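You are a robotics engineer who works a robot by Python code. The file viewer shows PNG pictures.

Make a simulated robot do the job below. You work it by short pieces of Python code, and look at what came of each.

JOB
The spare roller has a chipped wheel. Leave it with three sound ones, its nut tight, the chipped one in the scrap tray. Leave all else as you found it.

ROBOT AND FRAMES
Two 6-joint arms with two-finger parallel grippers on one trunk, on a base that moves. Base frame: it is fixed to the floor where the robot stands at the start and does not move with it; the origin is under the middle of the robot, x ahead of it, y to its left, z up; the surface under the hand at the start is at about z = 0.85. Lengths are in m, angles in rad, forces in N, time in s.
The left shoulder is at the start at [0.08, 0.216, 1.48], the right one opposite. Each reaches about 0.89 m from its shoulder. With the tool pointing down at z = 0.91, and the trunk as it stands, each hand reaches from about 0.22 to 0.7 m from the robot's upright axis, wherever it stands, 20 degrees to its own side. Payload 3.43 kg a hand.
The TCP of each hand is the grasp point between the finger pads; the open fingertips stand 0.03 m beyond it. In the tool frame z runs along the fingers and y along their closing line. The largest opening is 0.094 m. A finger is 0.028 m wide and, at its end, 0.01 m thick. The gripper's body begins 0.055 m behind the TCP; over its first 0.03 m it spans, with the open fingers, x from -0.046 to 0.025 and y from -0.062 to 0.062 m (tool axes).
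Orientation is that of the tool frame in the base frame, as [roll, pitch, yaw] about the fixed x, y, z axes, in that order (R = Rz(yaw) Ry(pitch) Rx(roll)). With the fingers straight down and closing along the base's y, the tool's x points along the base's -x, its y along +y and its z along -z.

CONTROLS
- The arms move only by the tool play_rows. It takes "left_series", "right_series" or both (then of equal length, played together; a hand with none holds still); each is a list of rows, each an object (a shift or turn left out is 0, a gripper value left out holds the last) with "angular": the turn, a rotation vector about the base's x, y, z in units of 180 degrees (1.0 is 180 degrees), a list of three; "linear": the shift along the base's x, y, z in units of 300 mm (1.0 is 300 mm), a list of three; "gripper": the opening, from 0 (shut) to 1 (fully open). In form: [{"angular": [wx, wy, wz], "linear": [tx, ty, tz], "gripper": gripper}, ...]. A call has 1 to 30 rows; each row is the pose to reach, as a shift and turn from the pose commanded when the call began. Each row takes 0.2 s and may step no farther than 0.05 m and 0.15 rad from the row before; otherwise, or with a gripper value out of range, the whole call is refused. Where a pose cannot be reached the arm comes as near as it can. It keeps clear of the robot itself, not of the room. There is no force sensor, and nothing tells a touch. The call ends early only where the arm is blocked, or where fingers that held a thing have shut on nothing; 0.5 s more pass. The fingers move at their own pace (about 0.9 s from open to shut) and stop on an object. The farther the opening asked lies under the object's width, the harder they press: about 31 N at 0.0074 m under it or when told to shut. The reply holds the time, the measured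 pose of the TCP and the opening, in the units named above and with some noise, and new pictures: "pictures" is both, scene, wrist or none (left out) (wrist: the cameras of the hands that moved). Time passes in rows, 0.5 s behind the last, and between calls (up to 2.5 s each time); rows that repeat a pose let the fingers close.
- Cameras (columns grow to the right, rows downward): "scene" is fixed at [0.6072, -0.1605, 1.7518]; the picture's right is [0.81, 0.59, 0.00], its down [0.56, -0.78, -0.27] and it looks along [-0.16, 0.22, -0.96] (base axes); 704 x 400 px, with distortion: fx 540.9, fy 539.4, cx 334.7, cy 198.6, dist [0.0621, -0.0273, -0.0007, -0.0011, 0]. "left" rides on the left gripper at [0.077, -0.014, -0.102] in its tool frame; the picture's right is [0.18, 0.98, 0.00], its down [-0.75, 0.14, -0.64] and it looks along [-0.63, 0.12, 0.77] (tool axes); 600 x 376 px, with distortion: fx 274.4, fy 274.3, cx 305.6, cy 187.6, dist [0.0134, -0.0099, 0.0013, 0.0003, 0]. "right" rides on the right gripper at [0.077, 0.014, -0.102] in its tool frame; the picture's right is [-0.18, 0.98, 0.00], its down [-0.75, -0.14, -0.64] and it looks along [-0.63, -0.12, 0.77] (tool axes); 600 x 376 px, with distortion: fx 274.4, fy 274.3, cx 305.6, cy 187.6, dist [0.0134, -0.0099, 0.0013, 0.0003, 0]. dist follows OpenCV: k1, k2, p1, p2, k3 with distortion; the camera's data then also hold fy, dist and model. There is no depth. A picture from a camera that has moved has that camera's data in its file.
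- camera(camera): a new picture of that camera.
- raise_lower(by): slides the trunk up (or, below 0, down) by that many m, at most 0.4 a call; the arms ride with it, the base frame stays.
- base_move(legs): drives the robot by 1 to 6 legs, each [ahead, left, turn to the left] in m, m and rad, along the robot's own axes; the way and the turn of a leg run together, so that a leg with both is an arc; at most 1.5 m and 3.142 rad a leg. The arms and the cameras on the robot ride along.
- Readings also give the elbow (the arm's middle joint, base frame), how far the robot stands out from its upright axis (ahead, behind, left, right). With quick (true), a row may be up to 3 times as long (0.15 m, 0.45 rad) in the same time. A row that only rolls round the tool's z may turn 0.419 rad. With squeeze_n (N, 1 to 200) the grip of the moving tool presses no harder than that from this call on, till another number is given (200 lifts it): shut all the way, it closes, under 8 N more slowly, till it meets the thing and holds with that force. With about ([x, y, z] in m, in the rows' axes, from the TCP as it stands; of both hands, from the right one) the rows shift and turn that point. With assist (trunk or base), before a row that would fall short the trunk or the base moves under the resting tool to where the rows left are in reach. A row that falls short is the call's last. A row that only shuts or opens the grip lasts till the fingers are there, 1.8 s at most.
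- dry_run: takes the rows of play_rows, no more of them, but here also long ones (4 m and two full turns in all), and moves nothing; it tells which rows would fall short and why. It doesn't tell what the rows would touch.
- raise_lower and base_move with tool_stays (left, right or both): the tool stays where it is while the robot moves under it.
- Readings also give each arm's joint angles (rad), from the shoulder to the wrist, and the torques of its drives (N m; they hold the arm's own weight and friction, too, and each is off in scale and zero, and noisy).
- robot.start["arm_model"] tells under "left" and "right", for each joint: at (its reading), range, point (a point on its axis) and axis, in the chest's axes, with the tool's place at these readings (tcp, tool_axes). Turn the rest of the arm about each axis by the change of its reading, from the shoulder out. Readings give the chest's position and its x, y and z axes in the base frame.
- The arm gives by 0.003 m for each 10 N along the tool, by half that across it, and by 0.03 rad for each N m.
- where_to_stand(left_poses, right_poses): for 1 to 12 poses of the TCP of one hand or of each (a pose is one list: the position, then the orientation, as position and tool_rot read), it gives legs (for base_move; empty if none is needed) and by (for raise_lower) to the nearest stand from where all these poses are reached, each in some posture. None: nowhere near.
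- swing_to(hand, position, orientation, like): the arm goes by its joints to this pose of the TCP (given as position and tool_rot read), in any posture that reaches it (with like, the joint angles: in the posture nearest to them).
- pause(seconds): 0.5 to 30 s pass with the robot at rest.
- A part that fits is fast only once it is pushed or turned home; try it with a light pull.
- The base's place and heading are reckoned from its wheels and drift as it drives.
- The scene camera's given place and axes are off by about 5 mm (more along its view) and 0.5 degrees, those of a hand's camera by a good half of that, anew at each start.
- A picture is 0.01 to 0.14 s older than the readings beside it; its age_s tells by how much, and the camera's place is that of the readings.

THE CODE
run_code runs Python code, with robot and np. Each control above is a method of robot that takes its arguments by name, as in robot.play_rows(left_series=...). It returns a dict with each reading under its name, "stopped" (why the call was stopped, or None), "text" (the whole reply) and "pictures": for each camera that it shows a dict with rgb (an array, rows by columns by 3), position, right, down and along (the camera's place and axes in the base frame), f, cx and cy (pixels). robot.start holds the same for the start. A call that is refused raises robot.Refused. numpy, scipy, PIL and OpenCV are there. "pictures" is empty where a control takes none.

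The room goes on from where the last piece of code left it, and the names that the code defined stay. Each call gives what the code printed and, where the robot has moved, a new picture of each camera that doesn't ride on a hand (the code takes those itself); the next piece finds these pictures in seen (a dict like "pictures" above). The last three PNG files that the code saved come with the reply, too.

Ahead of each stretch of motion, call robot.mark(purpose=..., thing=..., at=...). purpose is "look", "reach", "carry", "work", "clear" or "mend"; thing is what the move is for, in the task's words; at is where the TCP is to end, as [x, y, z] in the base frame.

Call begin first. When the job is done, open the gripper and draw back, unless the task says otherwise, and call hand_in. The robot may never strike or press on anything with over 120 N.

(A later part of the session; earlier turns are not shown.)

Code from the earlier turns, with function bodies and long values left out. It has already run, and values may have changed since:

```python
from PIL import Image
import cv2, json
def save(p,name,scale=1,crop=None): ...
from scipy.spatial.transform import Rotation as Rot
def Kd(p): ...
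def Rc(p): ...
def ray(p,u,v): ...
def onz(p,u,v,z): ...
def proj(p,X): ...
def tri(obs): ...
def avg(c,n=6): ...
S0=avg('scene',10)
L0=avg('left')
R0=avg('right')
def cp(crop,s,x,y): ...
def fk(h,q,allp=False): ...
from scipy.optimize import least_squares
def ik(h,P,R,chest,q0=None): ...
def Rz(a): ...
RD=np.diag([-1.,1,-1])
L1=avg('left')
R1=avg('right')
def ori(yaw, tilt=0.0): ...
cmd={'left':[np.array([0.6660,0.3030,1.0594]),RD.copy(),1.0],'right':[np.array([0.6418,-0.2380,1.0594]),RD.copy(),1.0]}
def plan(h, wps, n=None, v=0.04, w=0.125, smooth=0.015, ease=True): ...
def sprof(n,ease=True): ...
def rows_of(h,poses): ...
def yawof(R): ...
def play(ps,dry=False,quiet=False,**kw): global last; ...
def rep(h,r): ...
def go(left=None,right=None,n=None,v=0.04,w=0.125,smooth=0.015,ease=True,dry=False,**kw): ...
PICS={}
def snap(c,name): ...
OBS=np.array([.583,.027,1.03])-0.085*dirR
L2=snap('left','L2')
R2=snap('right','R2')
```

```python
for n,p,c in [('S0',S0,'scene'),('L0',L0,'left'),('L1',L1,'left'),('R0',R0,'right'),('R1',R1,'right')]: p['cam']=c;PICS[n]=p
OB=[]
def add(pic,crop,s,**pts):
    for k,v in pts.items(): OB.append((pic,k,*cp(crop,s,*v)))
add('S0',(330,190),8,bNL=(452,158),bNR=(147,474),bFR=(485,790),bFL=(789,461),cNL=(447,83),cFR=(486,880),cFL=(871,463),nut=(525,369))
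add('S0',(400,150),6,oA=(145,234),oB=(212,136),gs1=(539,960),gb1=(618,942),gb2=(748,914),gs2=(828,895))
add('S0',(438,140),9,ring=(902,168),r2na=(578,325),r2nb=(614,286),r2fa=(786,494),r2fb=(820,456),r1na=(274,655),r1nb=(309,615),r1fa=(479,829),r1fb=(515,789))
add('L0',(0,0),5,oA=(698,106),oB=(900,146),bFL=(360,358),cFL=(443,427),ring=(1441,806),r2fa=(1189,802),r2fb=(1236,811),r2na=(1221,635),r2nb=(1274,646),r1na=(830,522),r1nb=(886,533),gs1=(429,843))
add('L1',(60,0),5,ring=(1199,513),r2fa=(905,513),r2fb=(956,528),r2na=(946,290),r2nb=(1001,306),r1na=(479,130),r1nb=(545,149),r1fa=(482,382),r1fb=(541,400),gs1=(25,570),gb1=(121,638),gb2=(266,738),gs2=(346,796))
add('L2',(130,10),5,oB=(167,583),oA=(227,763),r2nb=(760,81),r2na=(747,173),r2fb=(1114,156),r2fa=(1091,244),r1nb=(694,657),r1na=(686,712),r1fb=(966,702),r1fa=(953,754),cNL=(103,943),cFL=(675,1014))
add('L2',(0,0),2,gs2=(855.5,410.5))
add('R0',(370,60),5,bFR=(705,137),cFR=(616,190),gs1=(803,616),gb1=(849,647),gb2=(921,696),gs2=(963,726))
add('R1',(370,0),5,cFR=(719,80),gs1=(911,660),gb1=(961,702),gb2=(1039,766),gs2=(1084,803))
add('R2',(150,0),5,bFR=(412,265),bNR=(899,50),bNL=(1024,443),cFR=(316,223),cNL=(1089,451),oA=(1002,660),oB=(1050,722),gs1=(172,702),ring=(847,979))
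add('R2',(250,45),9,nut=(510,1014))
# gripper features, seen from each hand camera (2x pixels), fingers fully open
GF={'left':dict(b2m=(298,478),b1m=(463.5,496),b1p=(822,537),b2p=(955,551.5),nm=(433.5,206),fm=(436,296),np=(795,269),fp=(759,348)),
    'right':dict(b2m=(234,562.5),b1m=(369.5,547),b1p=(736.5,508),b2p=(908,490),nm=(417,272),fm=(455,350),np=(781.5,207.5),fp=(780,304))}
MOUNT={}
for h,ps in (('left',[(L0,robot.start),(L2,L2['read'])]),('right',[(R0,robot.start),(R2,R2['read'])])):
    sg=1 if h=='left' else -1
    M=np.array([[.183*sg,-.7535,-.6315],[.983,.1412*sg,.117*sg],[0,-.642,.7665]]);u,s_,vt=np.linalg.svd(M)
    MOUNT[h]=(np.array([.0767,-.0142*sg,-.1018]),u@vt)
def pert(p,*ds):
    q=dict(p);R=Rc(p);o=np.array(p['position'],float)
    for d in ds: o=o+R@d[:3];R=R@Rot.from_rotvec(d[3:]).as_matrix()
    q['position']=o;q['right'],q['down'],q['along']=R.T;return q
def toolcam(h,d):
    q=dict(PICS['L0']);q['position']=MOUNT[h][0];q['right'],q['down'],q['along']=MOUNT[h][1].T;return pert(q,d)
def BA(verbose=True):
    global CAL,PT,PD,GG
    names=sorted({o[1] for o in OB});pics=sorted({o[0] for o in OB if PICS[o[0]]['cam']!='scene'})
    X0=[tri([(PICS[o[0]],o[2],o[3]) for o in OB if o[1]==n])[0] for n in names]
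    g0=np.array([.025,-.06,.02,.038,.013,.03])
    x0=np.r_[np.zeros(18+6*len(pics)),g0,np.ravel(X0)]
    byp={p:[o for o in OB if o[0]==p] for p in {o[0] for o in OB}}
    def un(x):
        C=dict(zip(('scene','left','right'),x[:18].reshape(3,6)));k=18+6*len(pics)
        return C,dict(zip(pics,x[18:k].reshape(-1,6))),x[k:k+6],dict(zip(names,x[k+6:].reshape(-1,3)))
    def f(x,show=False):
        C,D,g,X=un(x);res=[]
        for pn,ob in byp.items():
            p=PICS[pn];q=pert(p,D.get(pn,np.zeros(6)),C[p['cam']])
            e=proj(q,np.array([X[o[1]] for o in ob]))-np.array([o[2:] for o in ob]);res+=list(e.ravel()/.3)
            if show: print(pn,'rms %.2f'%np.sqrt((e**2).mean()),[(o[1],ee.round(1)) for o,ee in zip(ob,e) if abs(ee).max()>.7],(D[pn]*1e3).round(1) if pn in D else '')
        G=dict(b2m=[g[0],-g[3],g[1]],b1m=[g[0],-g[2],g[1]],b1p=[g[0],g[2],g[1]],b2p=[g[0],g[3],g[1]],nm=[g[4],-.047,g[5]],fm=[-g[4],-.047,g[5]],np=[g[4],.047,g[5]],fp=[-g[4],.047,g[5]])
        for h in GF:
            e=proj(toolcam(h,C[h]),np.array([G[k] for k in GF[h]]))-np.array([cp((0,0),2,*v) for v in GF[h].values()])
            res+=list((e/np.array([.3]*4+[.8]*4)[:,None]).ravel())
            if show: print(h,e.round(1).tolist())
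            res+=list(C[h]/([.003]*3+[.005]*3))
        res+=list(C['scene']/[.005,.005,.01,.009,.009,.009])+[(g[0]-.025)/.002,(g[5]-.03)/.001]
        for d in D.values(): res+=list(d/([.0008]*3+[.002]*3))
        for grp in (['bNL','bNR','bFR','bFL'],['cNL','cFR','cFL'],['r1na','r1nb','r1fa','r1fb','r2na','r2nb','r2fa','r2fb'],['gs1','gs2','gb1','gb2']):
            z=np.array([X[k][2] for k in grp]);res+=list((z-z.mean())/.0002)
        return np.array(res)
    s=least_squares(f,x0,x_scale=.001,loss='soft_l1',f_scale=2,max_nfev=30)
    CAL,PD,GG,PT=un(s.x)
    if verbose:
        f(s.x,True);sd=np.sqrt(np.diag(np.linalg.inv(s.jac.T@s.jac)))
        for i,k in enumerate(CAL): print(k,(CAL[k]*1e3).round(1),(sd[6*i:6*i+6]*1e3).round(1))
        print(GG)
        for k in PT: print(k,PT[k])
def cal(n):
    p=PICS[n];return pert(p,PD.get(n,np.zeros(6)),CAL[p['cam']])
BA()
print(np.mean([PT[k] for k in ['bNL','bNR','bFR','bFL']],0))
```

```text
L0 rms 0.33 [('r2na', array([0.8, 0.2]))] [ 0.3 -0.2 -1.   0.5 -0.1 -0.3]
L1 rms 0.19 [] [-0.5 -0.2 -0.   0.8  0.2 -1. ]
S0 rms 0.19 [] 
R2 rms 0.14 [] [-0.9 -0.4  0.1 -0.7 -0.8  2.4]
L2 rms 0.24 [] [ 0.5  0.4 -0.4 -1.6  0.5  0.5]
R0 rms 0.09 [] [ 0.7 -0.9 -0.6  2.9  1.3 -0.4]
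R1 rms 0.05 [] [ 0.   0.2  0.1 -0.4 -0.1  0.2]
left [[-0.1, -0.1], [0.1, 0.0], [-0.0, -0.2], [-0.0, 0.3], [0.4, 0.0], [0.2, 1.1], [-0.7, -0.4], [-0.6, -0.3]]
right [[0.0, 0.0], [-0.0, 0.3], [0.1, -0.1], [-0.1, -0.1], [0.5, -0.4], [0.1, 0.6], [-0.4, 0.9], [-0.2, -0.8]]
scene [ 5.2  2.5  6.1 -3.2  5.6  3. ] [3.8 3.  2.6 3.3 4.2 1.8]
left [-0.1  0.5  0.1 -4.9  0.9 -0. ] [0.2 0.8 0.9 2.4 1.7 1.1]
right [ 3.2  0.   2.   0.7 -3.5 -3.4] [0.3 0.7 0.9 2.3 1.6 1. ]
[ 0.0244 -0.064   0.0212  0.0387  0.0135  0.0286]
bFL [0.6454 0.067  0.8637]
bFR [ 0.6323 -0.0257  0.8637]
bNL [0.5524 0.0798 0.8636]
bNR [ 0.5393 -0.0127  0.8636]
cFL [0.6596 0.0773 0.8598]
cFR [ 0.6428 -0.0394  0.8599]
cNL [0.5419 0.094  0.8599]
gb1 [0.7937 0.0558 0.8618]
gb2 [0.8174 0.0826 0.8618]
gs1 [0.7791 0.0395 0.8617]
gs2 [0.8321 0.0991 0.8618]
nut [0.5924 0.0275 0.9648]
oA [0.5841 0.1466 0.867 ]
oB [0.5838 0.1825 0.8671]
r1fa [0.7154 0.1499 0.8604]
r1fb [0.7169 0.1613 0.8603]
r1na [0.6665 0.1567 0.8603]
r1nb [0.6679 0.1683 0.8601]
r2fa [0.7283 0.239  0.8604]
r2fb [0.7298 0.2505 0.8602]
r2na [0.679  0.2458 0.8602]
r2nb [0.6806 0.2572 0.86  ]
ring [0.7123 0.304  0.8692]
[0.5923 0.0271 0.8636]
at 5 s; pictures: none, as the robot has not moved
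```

```python
from PIL import ImageDraw
def ortho(p,c,z,half=(.03,.03),ppm=12000,yaw=0,grid=.005,gain=1.):
    # picture right = local x, up = local y
    W=int(2*half[0]*ppm);H=int(2*half[1]*ppm)
    xs=(np.arange(W)-W/2)/ppm;ys=(H/2-np.arange(H))/ppm
    X,Y=np.meshgrid(xs,ys);Pl=np.stack([X.ravel(),Y.ravel(),0*X.ravel()],1)@Rz(np.radians(yaw)).T+[c[0],c[1],z]
    Xc=(Pl-p['position'])@Rc(p);x=Xc[:,0]/Xc[:,2];y=Xc[:,1]/Xc[:,2];k1,k2,p1,p2,k3=p['dist'];r2=x*x+y*y;k=1+k1*r2+k2*r2*r2
    u=p['f']*(x*k+2*p1*x*y+p2*(r2+2*x*x))+p['cx'];v=p['fy']*(y*k+p1*(r2+2*y*y)+2*p2*x*y)+p['cy']
    im=cv2.remap(p['rgb'],u.reshape(H,W).astype(np.float32),v.reshape(H,W).astype(np.float32),cv2.INTER_CUBIC)
    im=Image.fromarray(np.clip(im*gain,0,255).astype(np.uint8));d=ImageDraw.Draw(im)
    if grid:
        for i in range(-int(half[0]/grid),int(half[0]/grid)+1):
            for j in range(-int(half[1]/grid),int(half[1]/grid)+1):
                a=W/2+i*grid*ppm;b=H/2-j*grid*ppm;d.ellipse([a-1,b-1,a+1,b+1],fill=(255,0,0) if i==0 or j==0 else (0,255,255))
    return im
def cat(ims,name,vert=False):
    if vert:
        o=Image.new('RGB',(max(i.width for i in ims),sum(i.height for i in ims)));k=0
        for i in ims:o.paste(i,(0,k));k+=i.height
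    else:
        o=Image.new('RGB',(sum(i.width for i in ims),max(i.height for i in ims)));k=0
        for i in ims:o.paste(i,(k,0));k+=i.width
    o.save(name)
c1=np.mean([PT[k] for k in ('r1na','r1nb','r1fa','r1fb')],0);c2=np.mean([PT[k] for k in ('r2na','r2nb','r2fa','r2fb')],0)
ys=np.degrees(np.arctan2(*(c1-c2)[1::-1]));cm=(c1+c2)/2;print(c1,c2,cm,ys)
cat([ortho(cal(n),cm,.866,(.13,.03),5500,ys,.01) for n in ('S0','L1','L2')],'a.png',True)
u=(c1-c2)/np.linalg.norm(c1-c2)
cat([ortho(cal(n),cm+.1*u,.867,(.025,.025),10000,ys) for n in ('S0','L1','L2')],'b.png')
NUT=np.array([.5924,.0273])
cat([ortho(cal(n),NUT,.964,(.03,.03),12000) for n in ('S0','R2')],'c.png')
```

```text
[0.6917 0.1591 0.8602] [0.7044 0.2481 0.8602] [0.6981 0.2036 0.8602] -98.12740889977707
at 5 s; pictures: a.png, b.png, c.png
```

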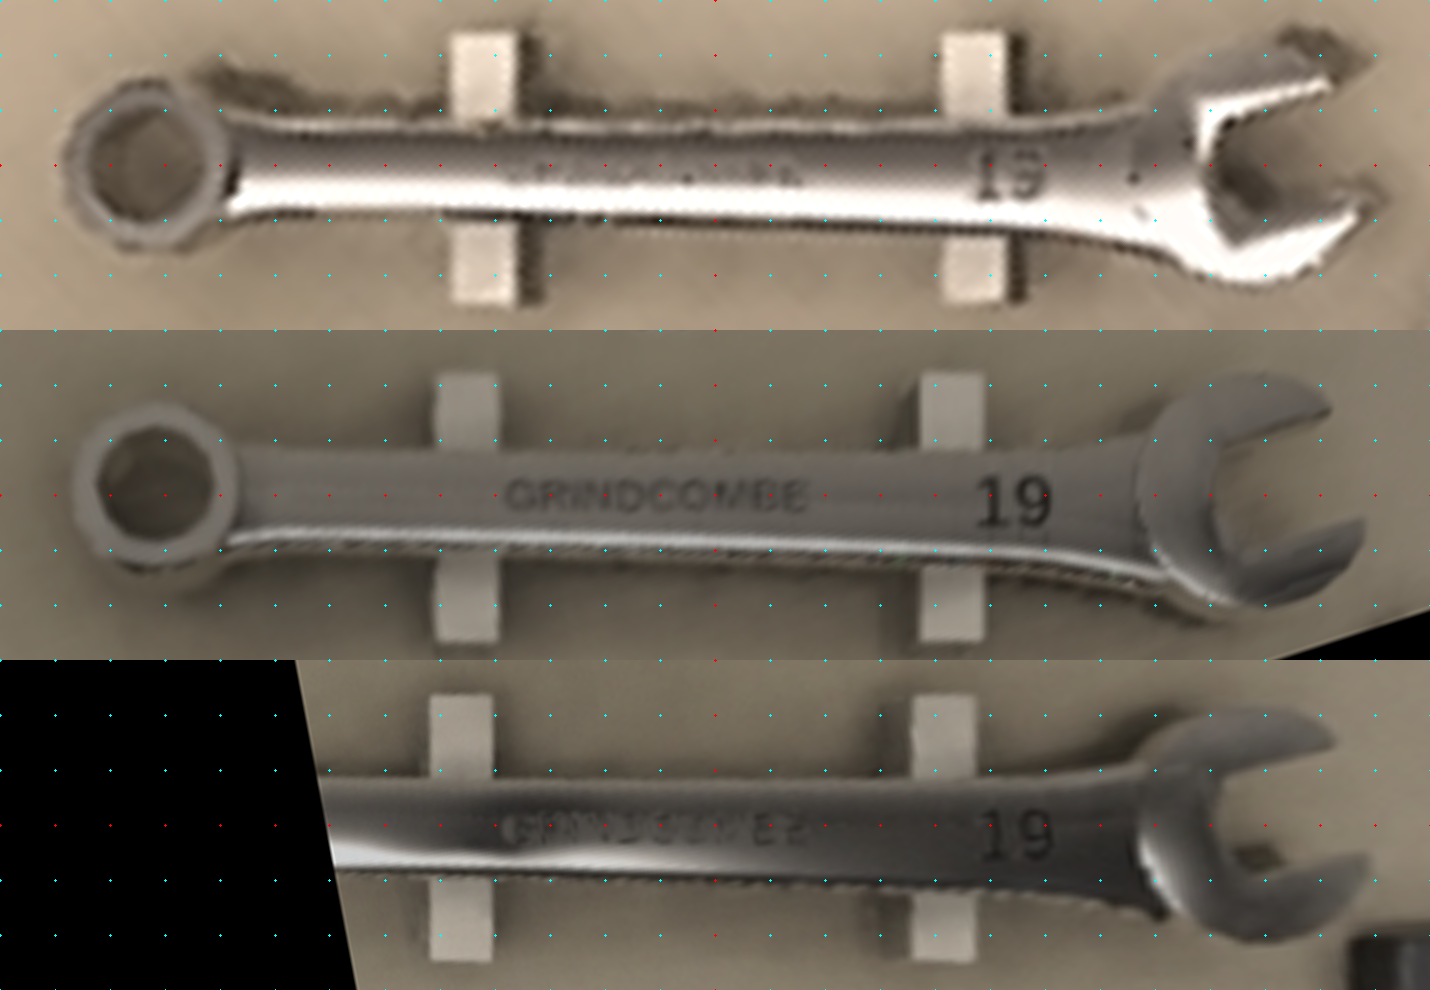

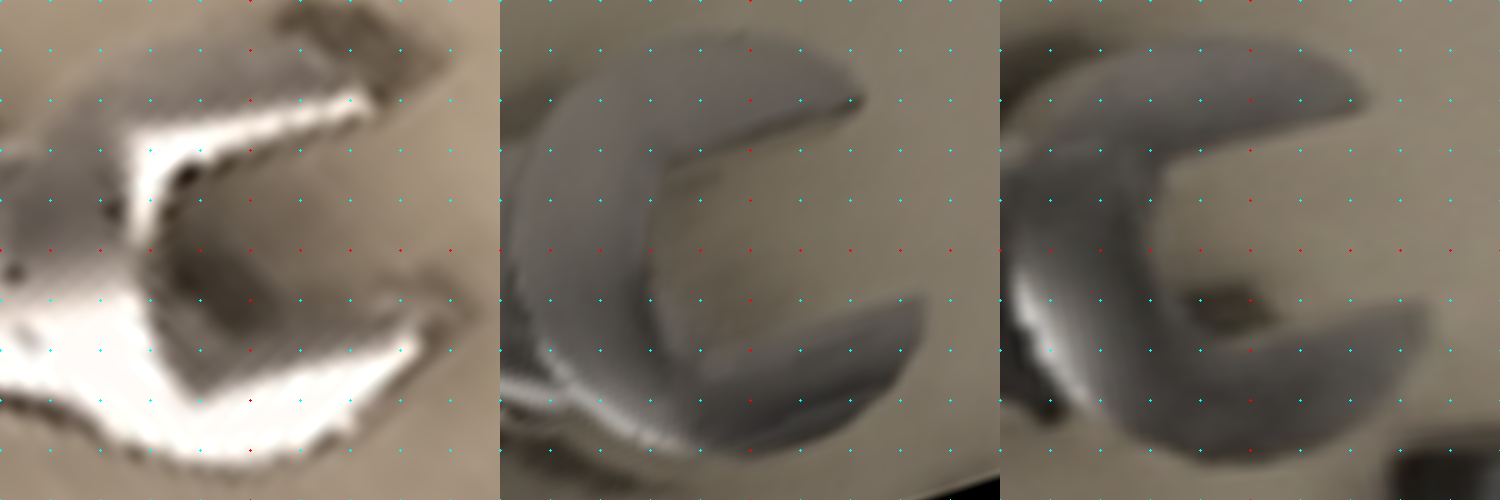

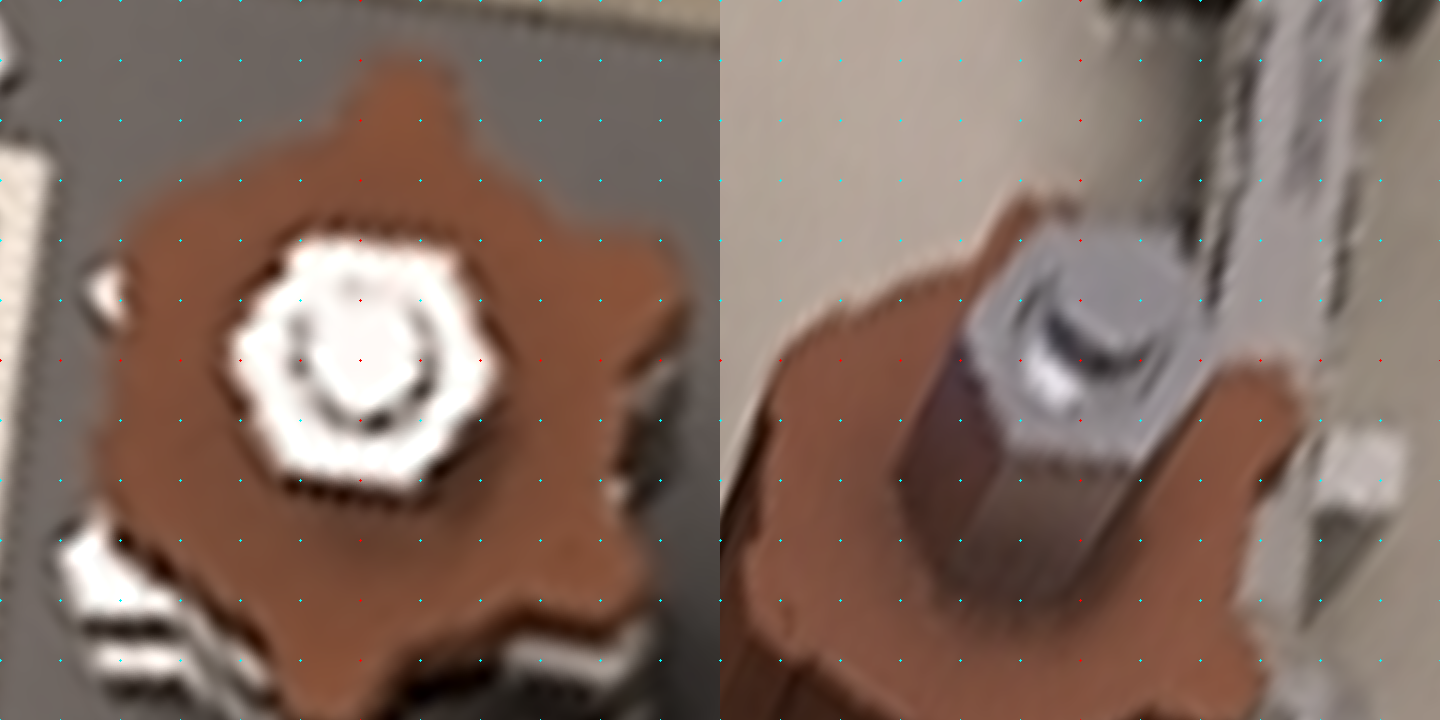

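```python
def toolpose(n):
    p=PICS[n];h=p['cam'];q=pert(p,PD.get(n,np.zeros(6)));Rt=Rc(q)@MOUNT[h][1].T
    return q['position']-Rt@MOUNT[h][0],Rt
def tooloff(n):
    P,Rt=toolpose(n);c=PICS[n]['cmd'];print(n,'tool',P,'off mm',((P-c[0])*1e3).round(1),'deg',np.degrees(Rot.from_matrix(Rt@c[1].T).as_rotvec()).round(2));return P-c[0]
tooloff('L2');tooloff('R2')
def hexa(c,z,a,r=.011):
    t=np.radians(a+60*np.arange(7));return np.c_[c[0]+r*np.cos(t),c[1]+r*np.sin(t),np.full(7,z)]
def star(c,z,a,ro=.0275,ri=.021,wt=.0025,wb=.0058):
    pts=[]
    for k in range(6):
        Rk=Rz(np.radians(a+60*k));xb=np.sqrt(ri**2-wb**2)
        for x,y in ((xb,-wb),(ro,-wt),(ro,wt),(xb,wb),(ri*.866,ri*.5)): pts.append(Rk@[x,y,0]+[c[0],c[1],z])
    return np.array(pts+[pts[0]])
def circ(c,z,r):
    t=np.linspace(0,2*np.pi,37);return np.c_[c[0]+r*np.cos(t),c[1]+r*np.sin(t),np.full(37,z)]
def over(p,crop,s,lines,gain=1.):
    im=Image.fromarray(np.clip(p['rgb']*gain,0,255).astype(np.uint8)).crop(crop);im=im.resize((im.width*s,im.height*s),Image.BICUBIC);d=ImageDraw.Draw(im)
    cols=[(0,255,0),(255,255,0),(0,255,255),(255,0,255)]
    for i,L in enumerate(lines):
        uv=(proj(p,L)-crop[:2]+.5)*s-.5;d.line([tuple(x) for x in uv],fill=cols[i%4],width=1)
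    return im
over(cal('R2'),(260,50,345,175),10,[hexa(NUT,.965,-7),hexa(NUT,.954,-7),star(NUT,.954,22),star(NUT,.940,22)[15:28],star(NUT,.927,22)[15:28],star(NUT,.900,22)[15:28]]).save('a.png')
cat([ortho(cal(n),NUT,.954,(.035,.035),10000,-8) for n in ('S0','R2')],'b.png')
```

```text
L2 tool [0.6991 0.2168 0.9689] off mm [ 3.1 -0.2 -1.1] deg [-0.1   0.18 -0.13]
R2 tool [ 0.5548 -0.0535  1.0299] off mm [ 0.9 -0.7 -0.1] deg [-0.27 -0.04 -0.14]
at 5 s; pictures: a.png, b.png
```

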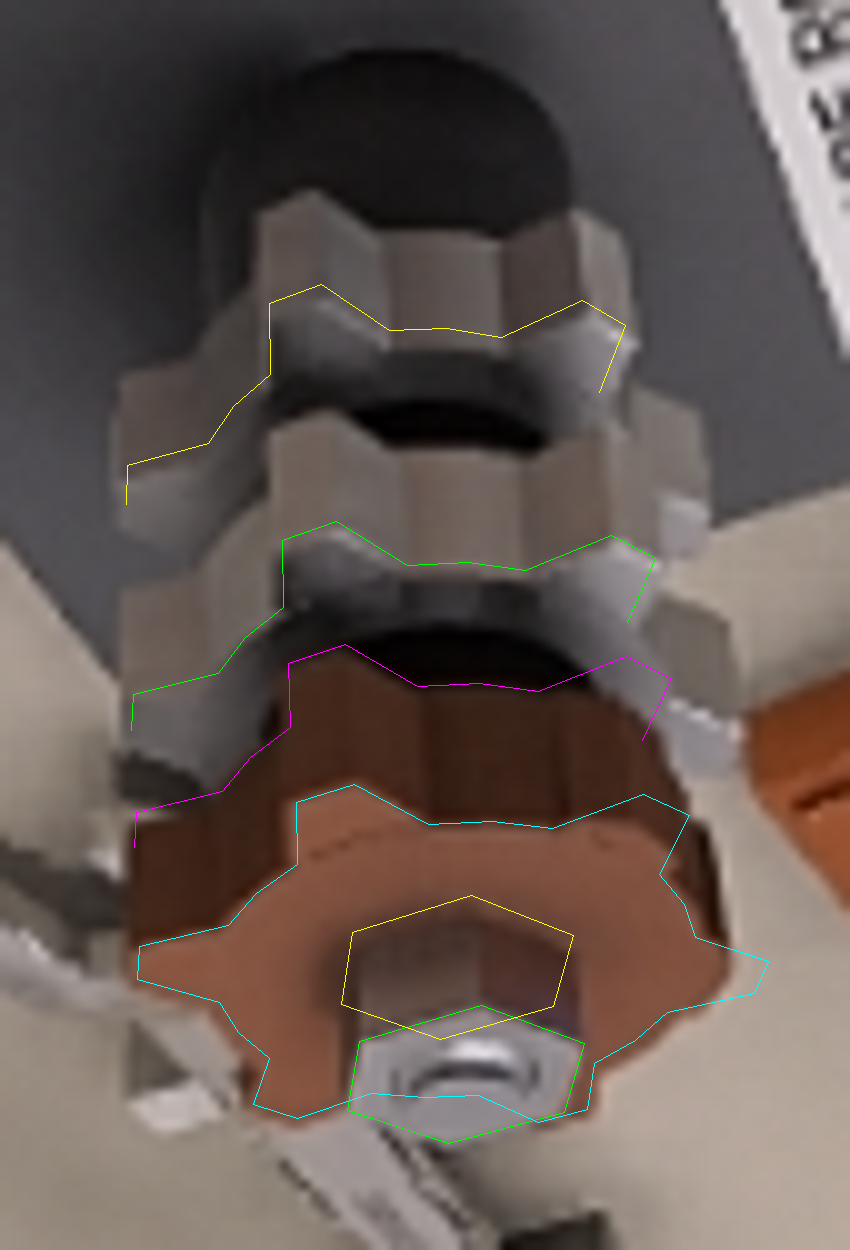

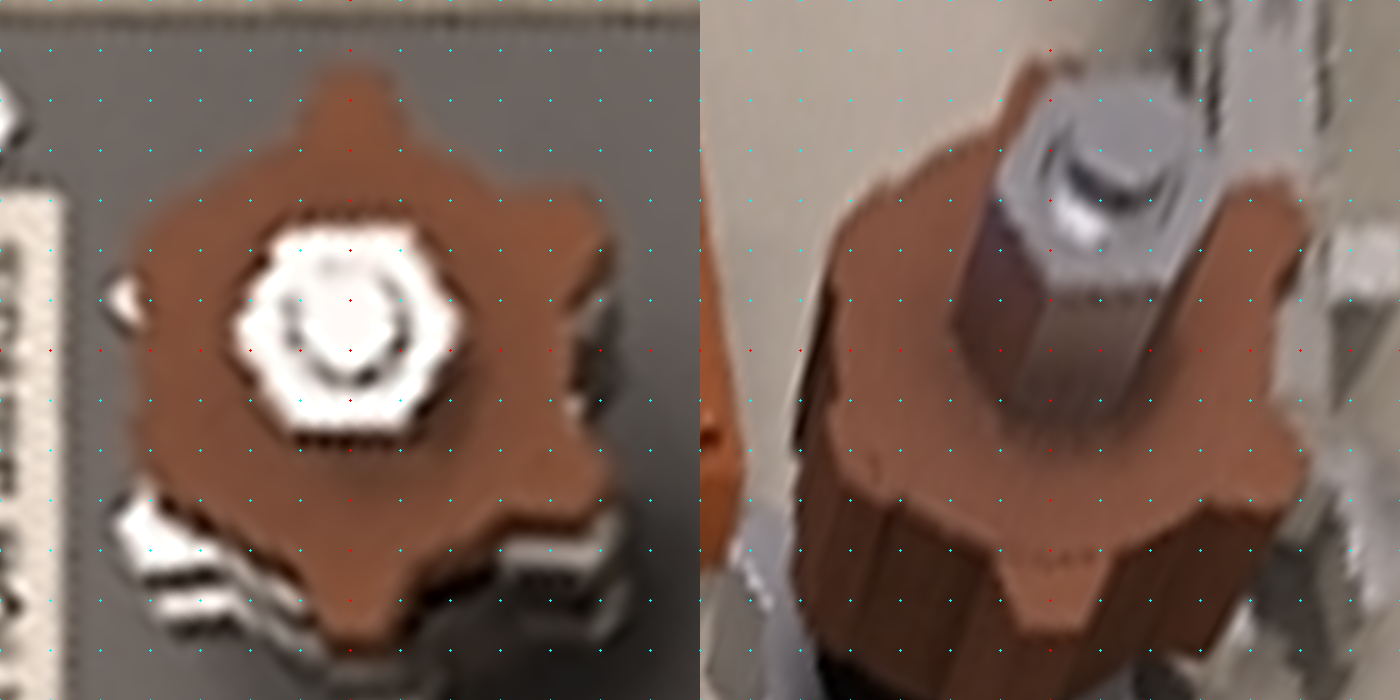

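```python
cmd['left'][0]=cmd['left'][0]+[.0025,0,0];cmd['right'][0]=cmd['right'][0]+[.0008,0,.0003]
GS=np.array([.7001,.2215,.883]);GY=-98.5
robot.mark(purpose='reach',thing='spanner',at=GS.tolist())
f,n=plan('left',[(GS+[0,0,.03],ori(GY),.45),(GS,None,.4)],v=.025)
ps=[f(s) for s in sprof(n)]+[(GS,ori(GY),0.)]
r=play({'left':ps})
L3=snap('left','L3');R3=snap('right','R3');S3=snap('scene','S3');tooloff('L3');tooloff('R3')
save(L3,'a.png',2);save(R3,'b.png',8,(240,110,380,230))
```

```text
left t 7.1 cmd [0.7001 0.2215 0.883 ] yaw -98.5 err mm [ 0.2 -0.6 -1.7] fk [-0.8  0.1  0.1] rot deg [ 0.1   0.31 -0.2 ] gap 0.019 
   q [0.009, 0.642, 0.0, 0.642, -0.002, -1.29, -1.731] tau [-0.6, 15.93, -0.97, 6.96, -0.09, 0.14, -0.17] chest [0.08, 0.0006, 1.4811]
L3 tool [0.6988 0.223  0.8814] off mm [-1.3  1.5 -1.6] deg [ 0.07  0.34 -0.14]
R3 tool [ 0.5541 -0.0534  1.0302] off mm [-0.6 -0.5 -0.1] deg [-0.34 -0.05 -0.12]
at 7 s; pictures: scene, a.png, b.png
```

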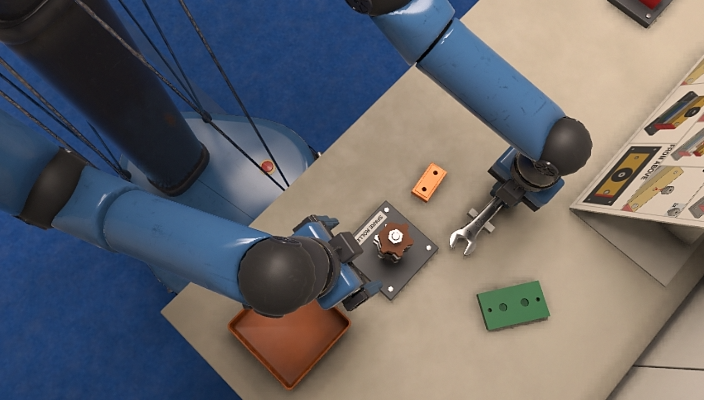

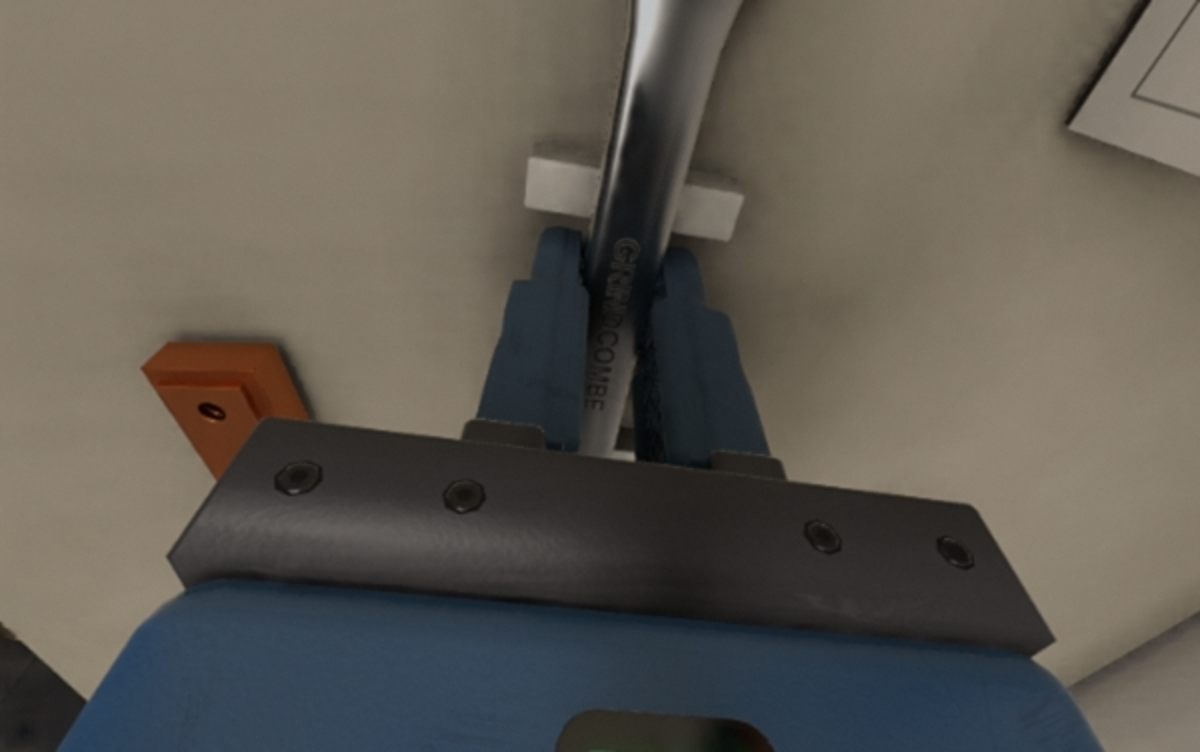

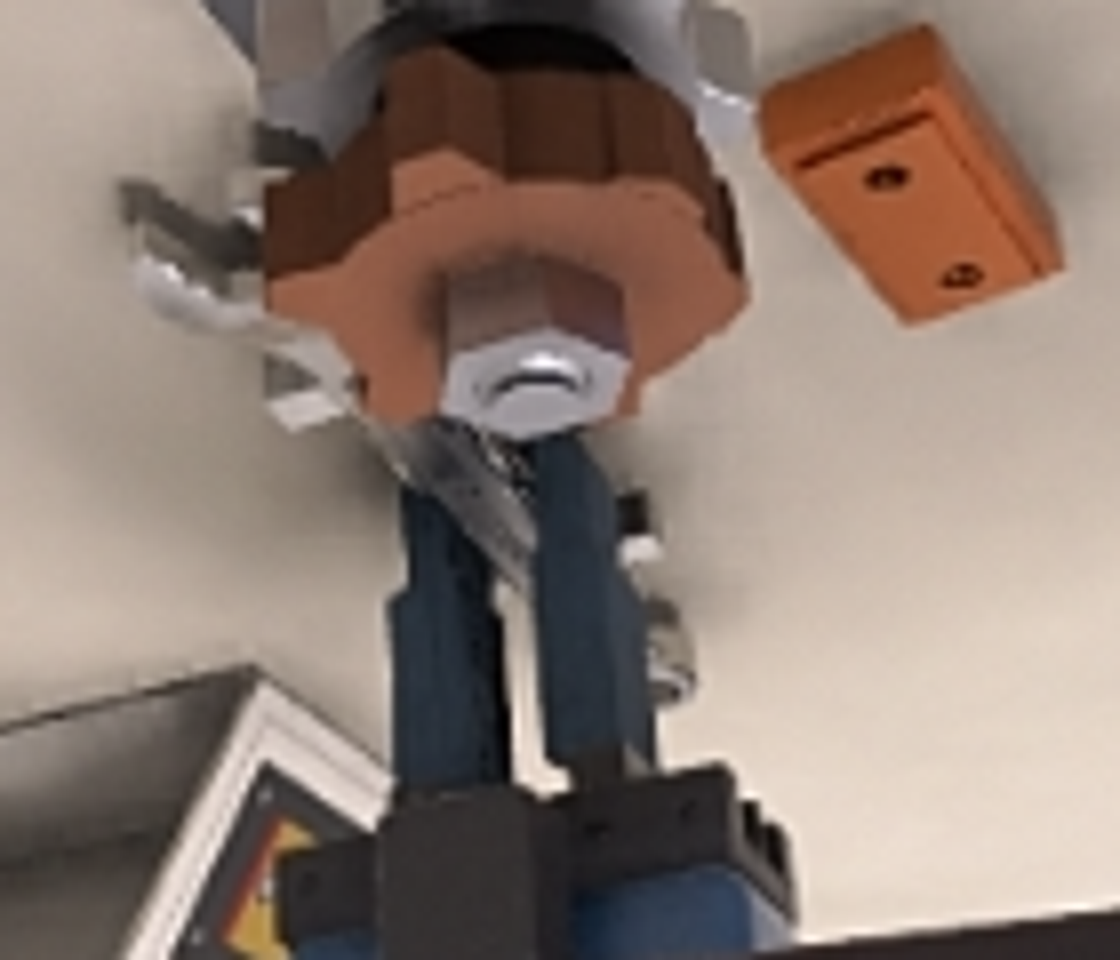

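```python
JAW=np.array([.1195,.002,-.0195]);JA=15.0
def dv(a): return np.array([np.cos(np.radians(a)),np.sin(np.radians(a)),0])
def sp(a,back=0.,z=.9605,side=0.):
    # hand pose for jaw direction a, jaw centre 'back' before the nut's axis
    J=np.r_[NUT,z]-back*dv(a)+side*dv(a+90);y=a-JA
    return J-Rz(np.radians(y))@JAW,ori(y)
p,R_=sp(-127.5,.032,.964)
robot.mark(purpose='carry',thing='spanner to the nut',at=sp(-127.5)[0].tolist())
r=go(left=[(GS+[0,0,.03],None,None),([.706,.172,.988],ori(-120),None),(p,R_,None)],v=.025,w=.09)
L4=snap('left','L4');R4=snap('right','R4');S4=snap('scene','S4');tooloff('L4')
def same(n,ref):
    q=dict(cal(ref));q['rgb']=PICS[n]['rgb'];return q
def jawline(P,Rt,dz):
    Rh=Rt@RD.T;pts=np.array([[.0145,.0105],[-.006,.0105],[-.0105,.004],[-.0105,-.004],[-.006,-.0105],[.0145,-.0105],[.006,-.0175],[-.008,-.0208],[-.02,-.013],[-.024,0],[-.02,.013],[-.008,.0208],[.006,.0175],[.0145,.0105]])
    return (np.c_[pts,np.full(len(pts),dz)]@Rz(np.radians(JA)).T+JAW)@Rh.T+P
def jawview(rn,sn,a,ref='R2'):
    P,Rt,_=cmd['left'];ls=[jawline(P,Rt,.004),jawline(P,Rt,-.004),hexa(NUT,.965,a)]
    cat([over(same(rn,ref),(260,135,345,200),12,[]),over(same(rn,ref),(260,135,345,200),12,ls)],'a.png',True)
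    cat([over(cal(sn),(375,200,435,260),12,[]),over(cal(sn),(375,200,435,260),12,ls[::2])],'b.png')
jawview('R4','S4',-7.5);save(L4,'c.png',2)
```

```text
left t 10.1 cmd [0.7055 0.127  0.9835] yaw -142.5 err mm [ 0.5 -0.7 -1.8] fk [-0.4  0.3  0.5] rot deg [-0.03 -0.02 -0.09] gap 0.019 
   q [-0.162, 0.592, 0.0, 1.056, 0.0, -1.648, -2.325] tau [-0.13, 16.29, -1.04, 8.24, -0.04, 0.05, -0.16] chest [0.0801, 0.0007, 1.4811]
L4 tool [0.7048 0.1269 0.9817] off mm [-0.6 -0.1 -1.8] deg [-0.01 -0.03 -0.02]
at 10 s; pictures: scene, a.png, b.png, c.png
```

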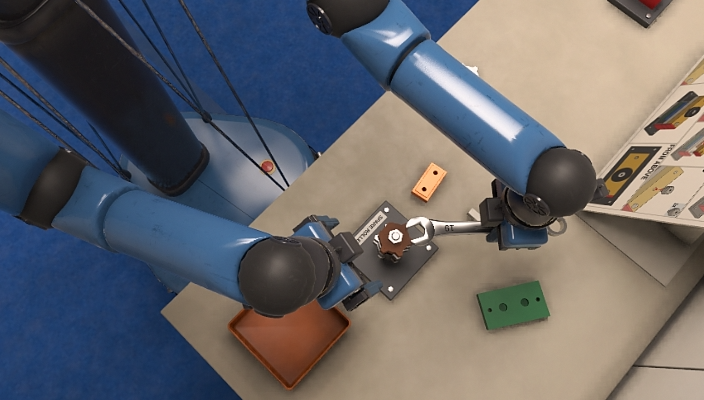

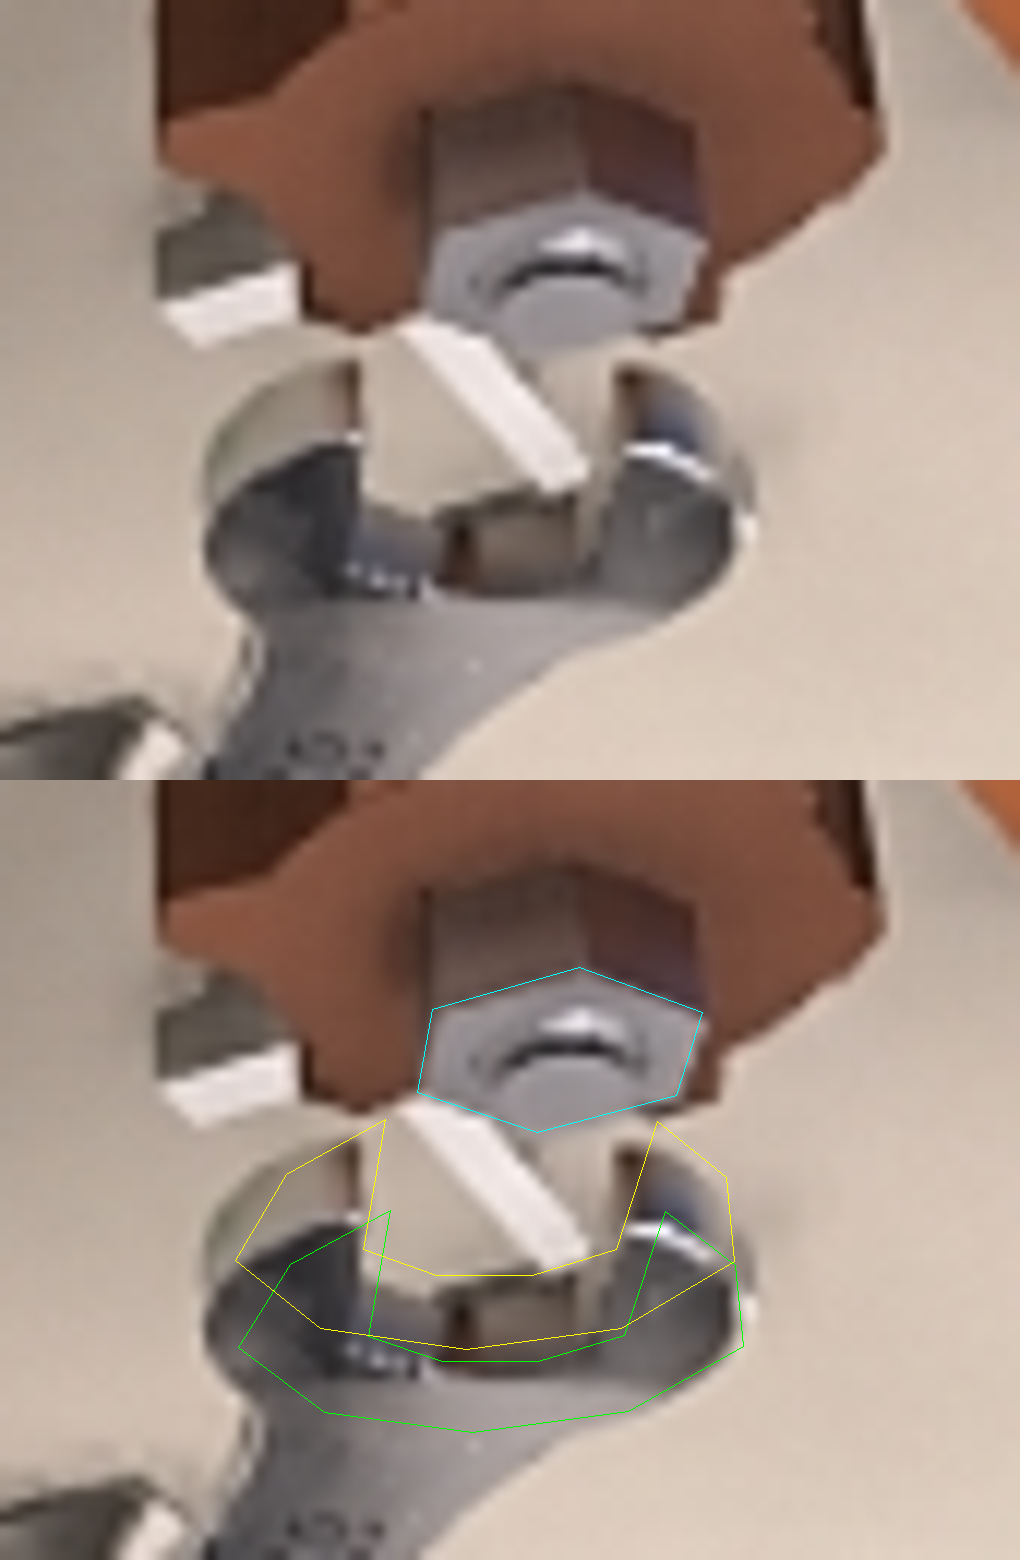

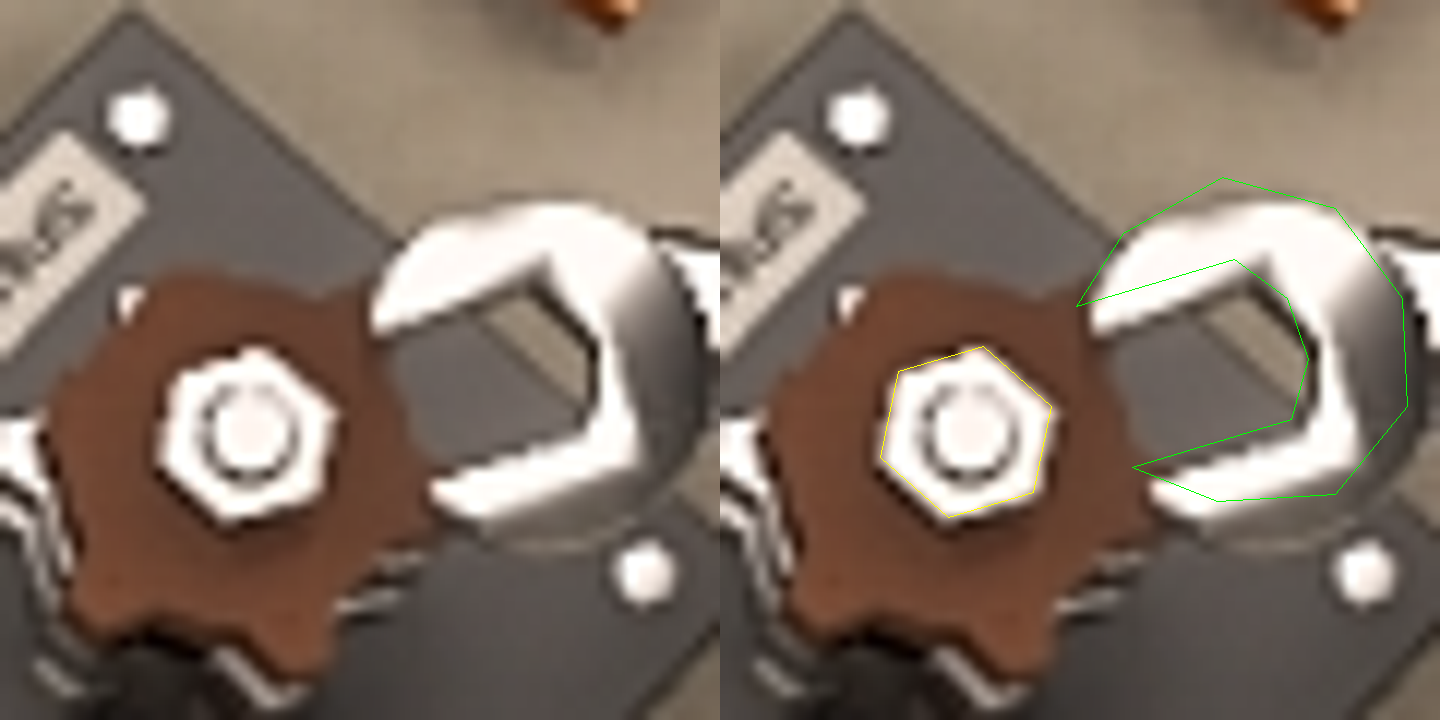

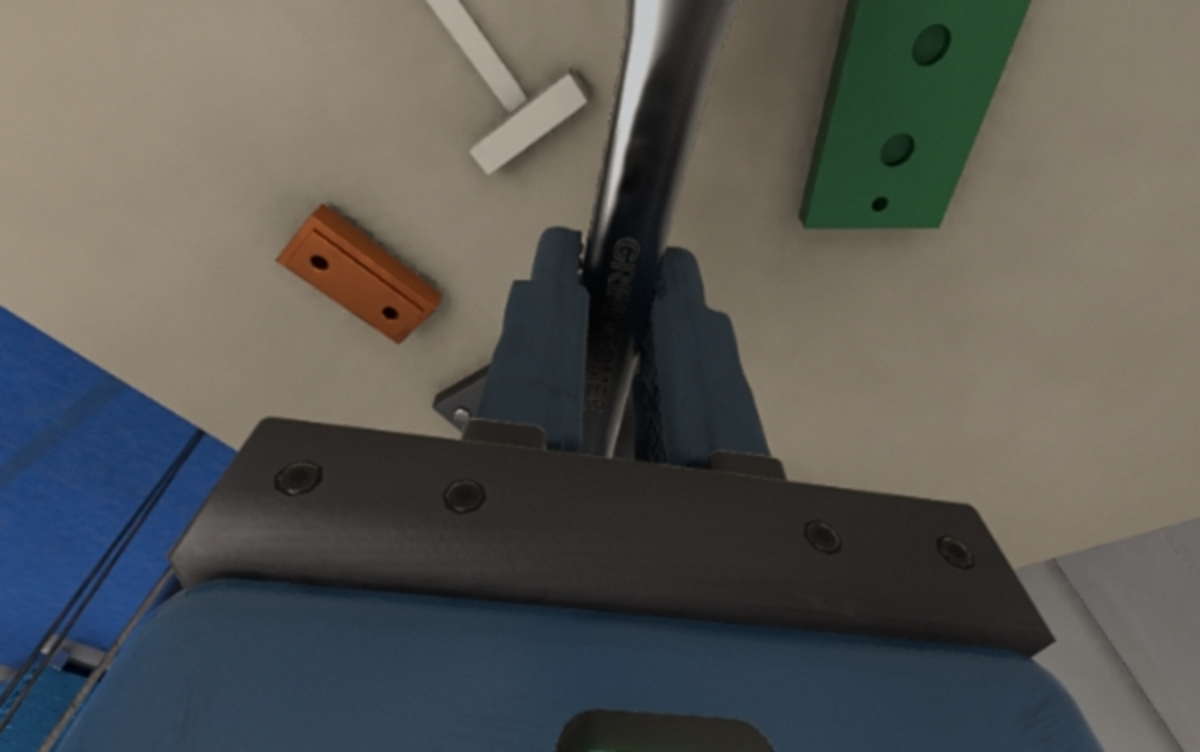

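```python
def tips(rn,sn,rt,st,a,ref='R2',cr=(260,135),cs=(375,200)):
    T=[]
    for x,y in zip(rt,st):
        X,e=tri([(same(rn,ref),*cp(cr,12,*x)),(cal(sn),*cp(cs,12,*y))]);T.append(X)
        print(X,e,'along %.1f side %.1f'%(((X-np.r_[NUT,0])@dv(a))*1e3,((X-np.r_[NUT,0])@dv(a+90))*1e3))
    return T
T=tips('R4','S4',[(361,440),(622,448)],[(432,484),(378,332)],-127.5)
for X,b in zip(T,[(358,358),(615,366)]):
    print([ (dz,((proj(cal('R2'),X-[0,0,dz])[0]-[260,135]+.5)*12).round()) for dz in (.007,.008)],b)
cat([ortho(cal('S4'),np.r_[NUT,0]-.02*dv(-127.5),.9665,(.04,.025),16000,-127.5),ortho(same('R4','R2'),np.r_[NUT,0]-.02*dv(-127.5),.967,(.04,.025),16000,-127.5)],'a.png',True)
```

```text
[0.6142 0.0346 0.9679] [array([-0.3, -0. ]), array([-0.1, -0.2])] along -19.1 side 12.9
[0.5983 0.0464 0.9687] [array([-0.4, -0. ]), array([-0.1, -0.2])] along -18.8 side -6.9
[(0.007, array([354., 360.])), (0.008, array([353., 349.]))] (358, 358)
[(0.007, array([611., 369.])), (0.008, array([610., 358.]))] (615, 366)
at 10 s; pictures: a.png
```

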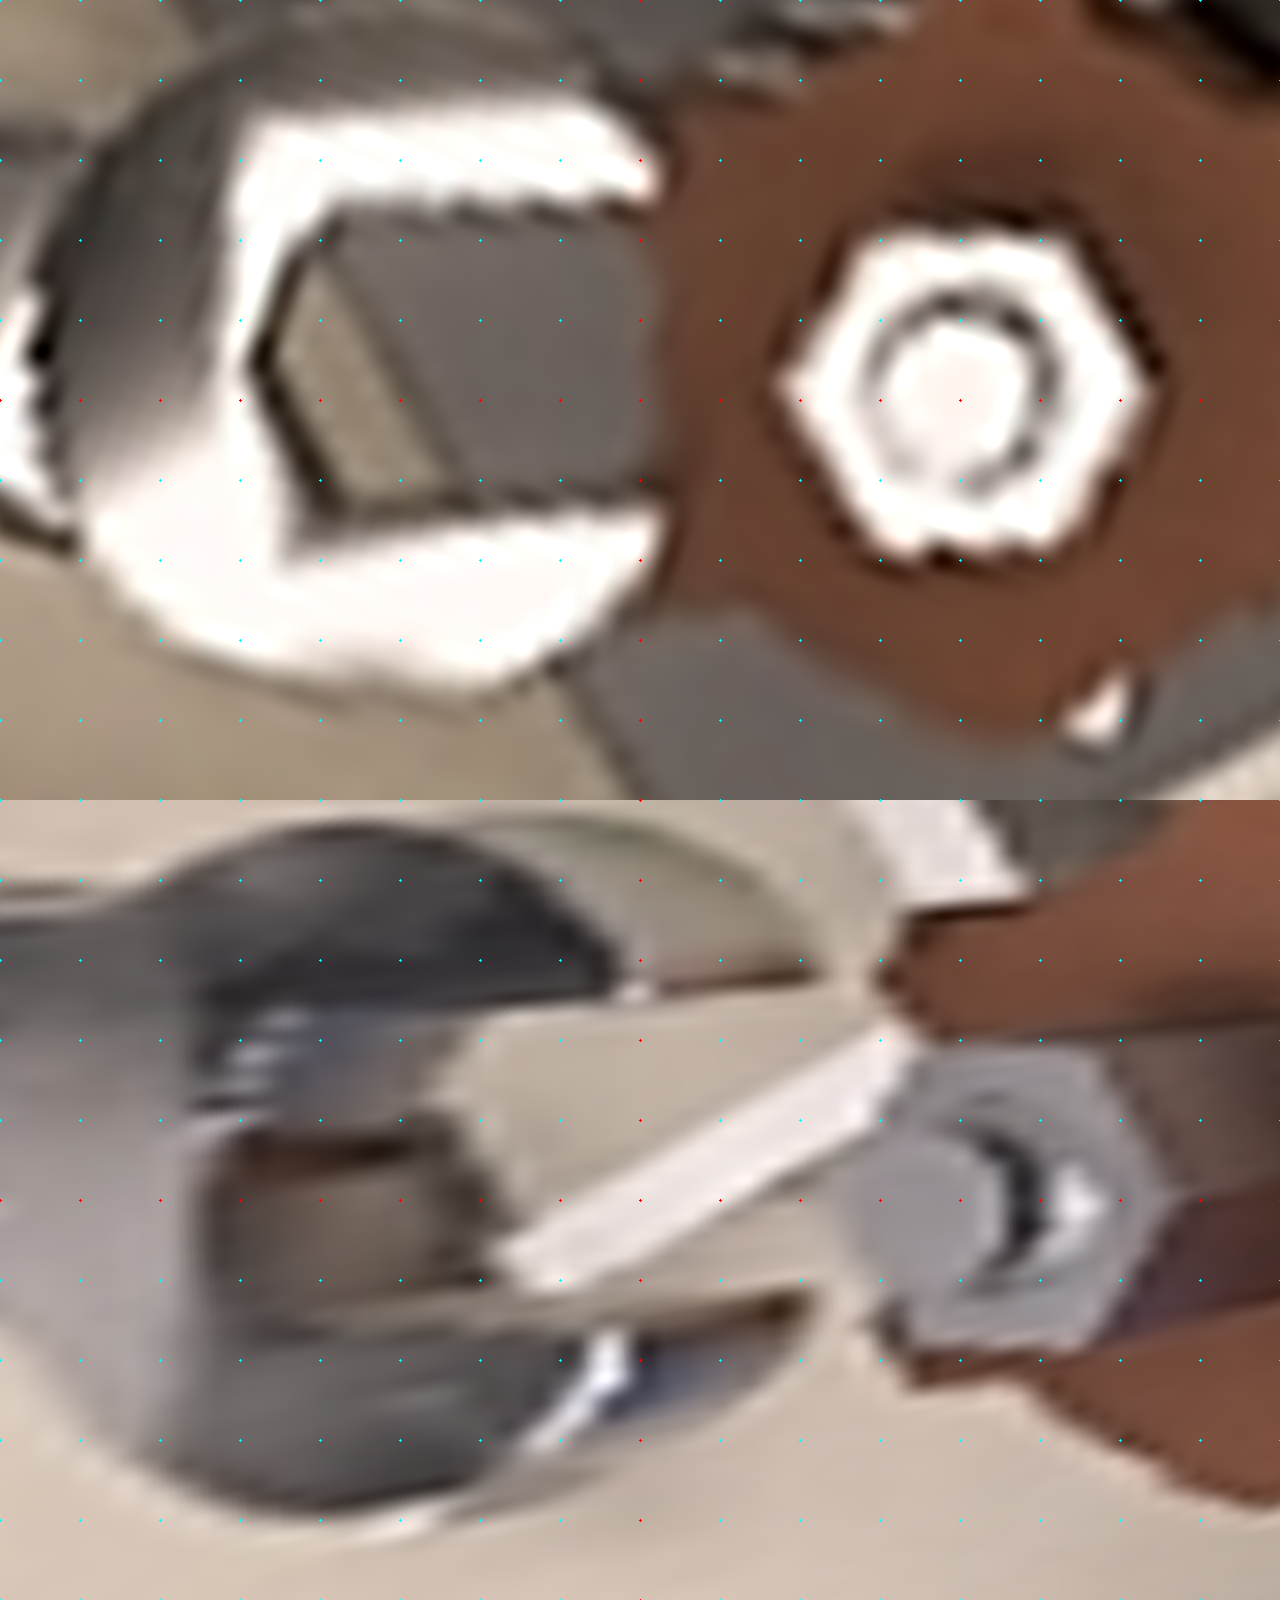

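```python
JAW=JAW+Rz(np.radians(15))@[-.001,.0021,.0004];JA=17.0
robot.mark(purpose='work',thing='spanner onto the nut',at=sp(-127.5,.001,.9598)[0].tolist())
r=go(left=[(*sp(-127.5,.0225,.9598),None)],n=3)
R5=snap('right','R5');S5=snap('scene','S5')
jawview('R5','S5',-7.5)
cat([ortho(cal('S5'),np.r_[NUT,0]-.015*dv(-127.5),.9645,(.035,.022),16000,-127.5),ortho(same('R5','R2'),np.r_[NUT,0]-.015*dv(-127.5),.9645,(.035,.022),16000,-127.5)],'c.png',True)
```

```text
left t 11.0 cmd [0.7    0.1167 0.9789] yaw -144.5 err mm [-0.7 -0.4 -1.9] fk [0.1 0.  0.9] rot deg [ 0.19 -0.01  0.14] gap 0.019 
   q [-0.183, 0.579, 0.0, 1.065, -0.002, -1.642, -2.337] tau [-0.71, 16.31, -1.16, 7.7, -0.14, 0.19, -0.17] chest [0.0802, 0.0006, 1.4811]
at 11 s; pictures: scene, a.png, b.png, c.png
```

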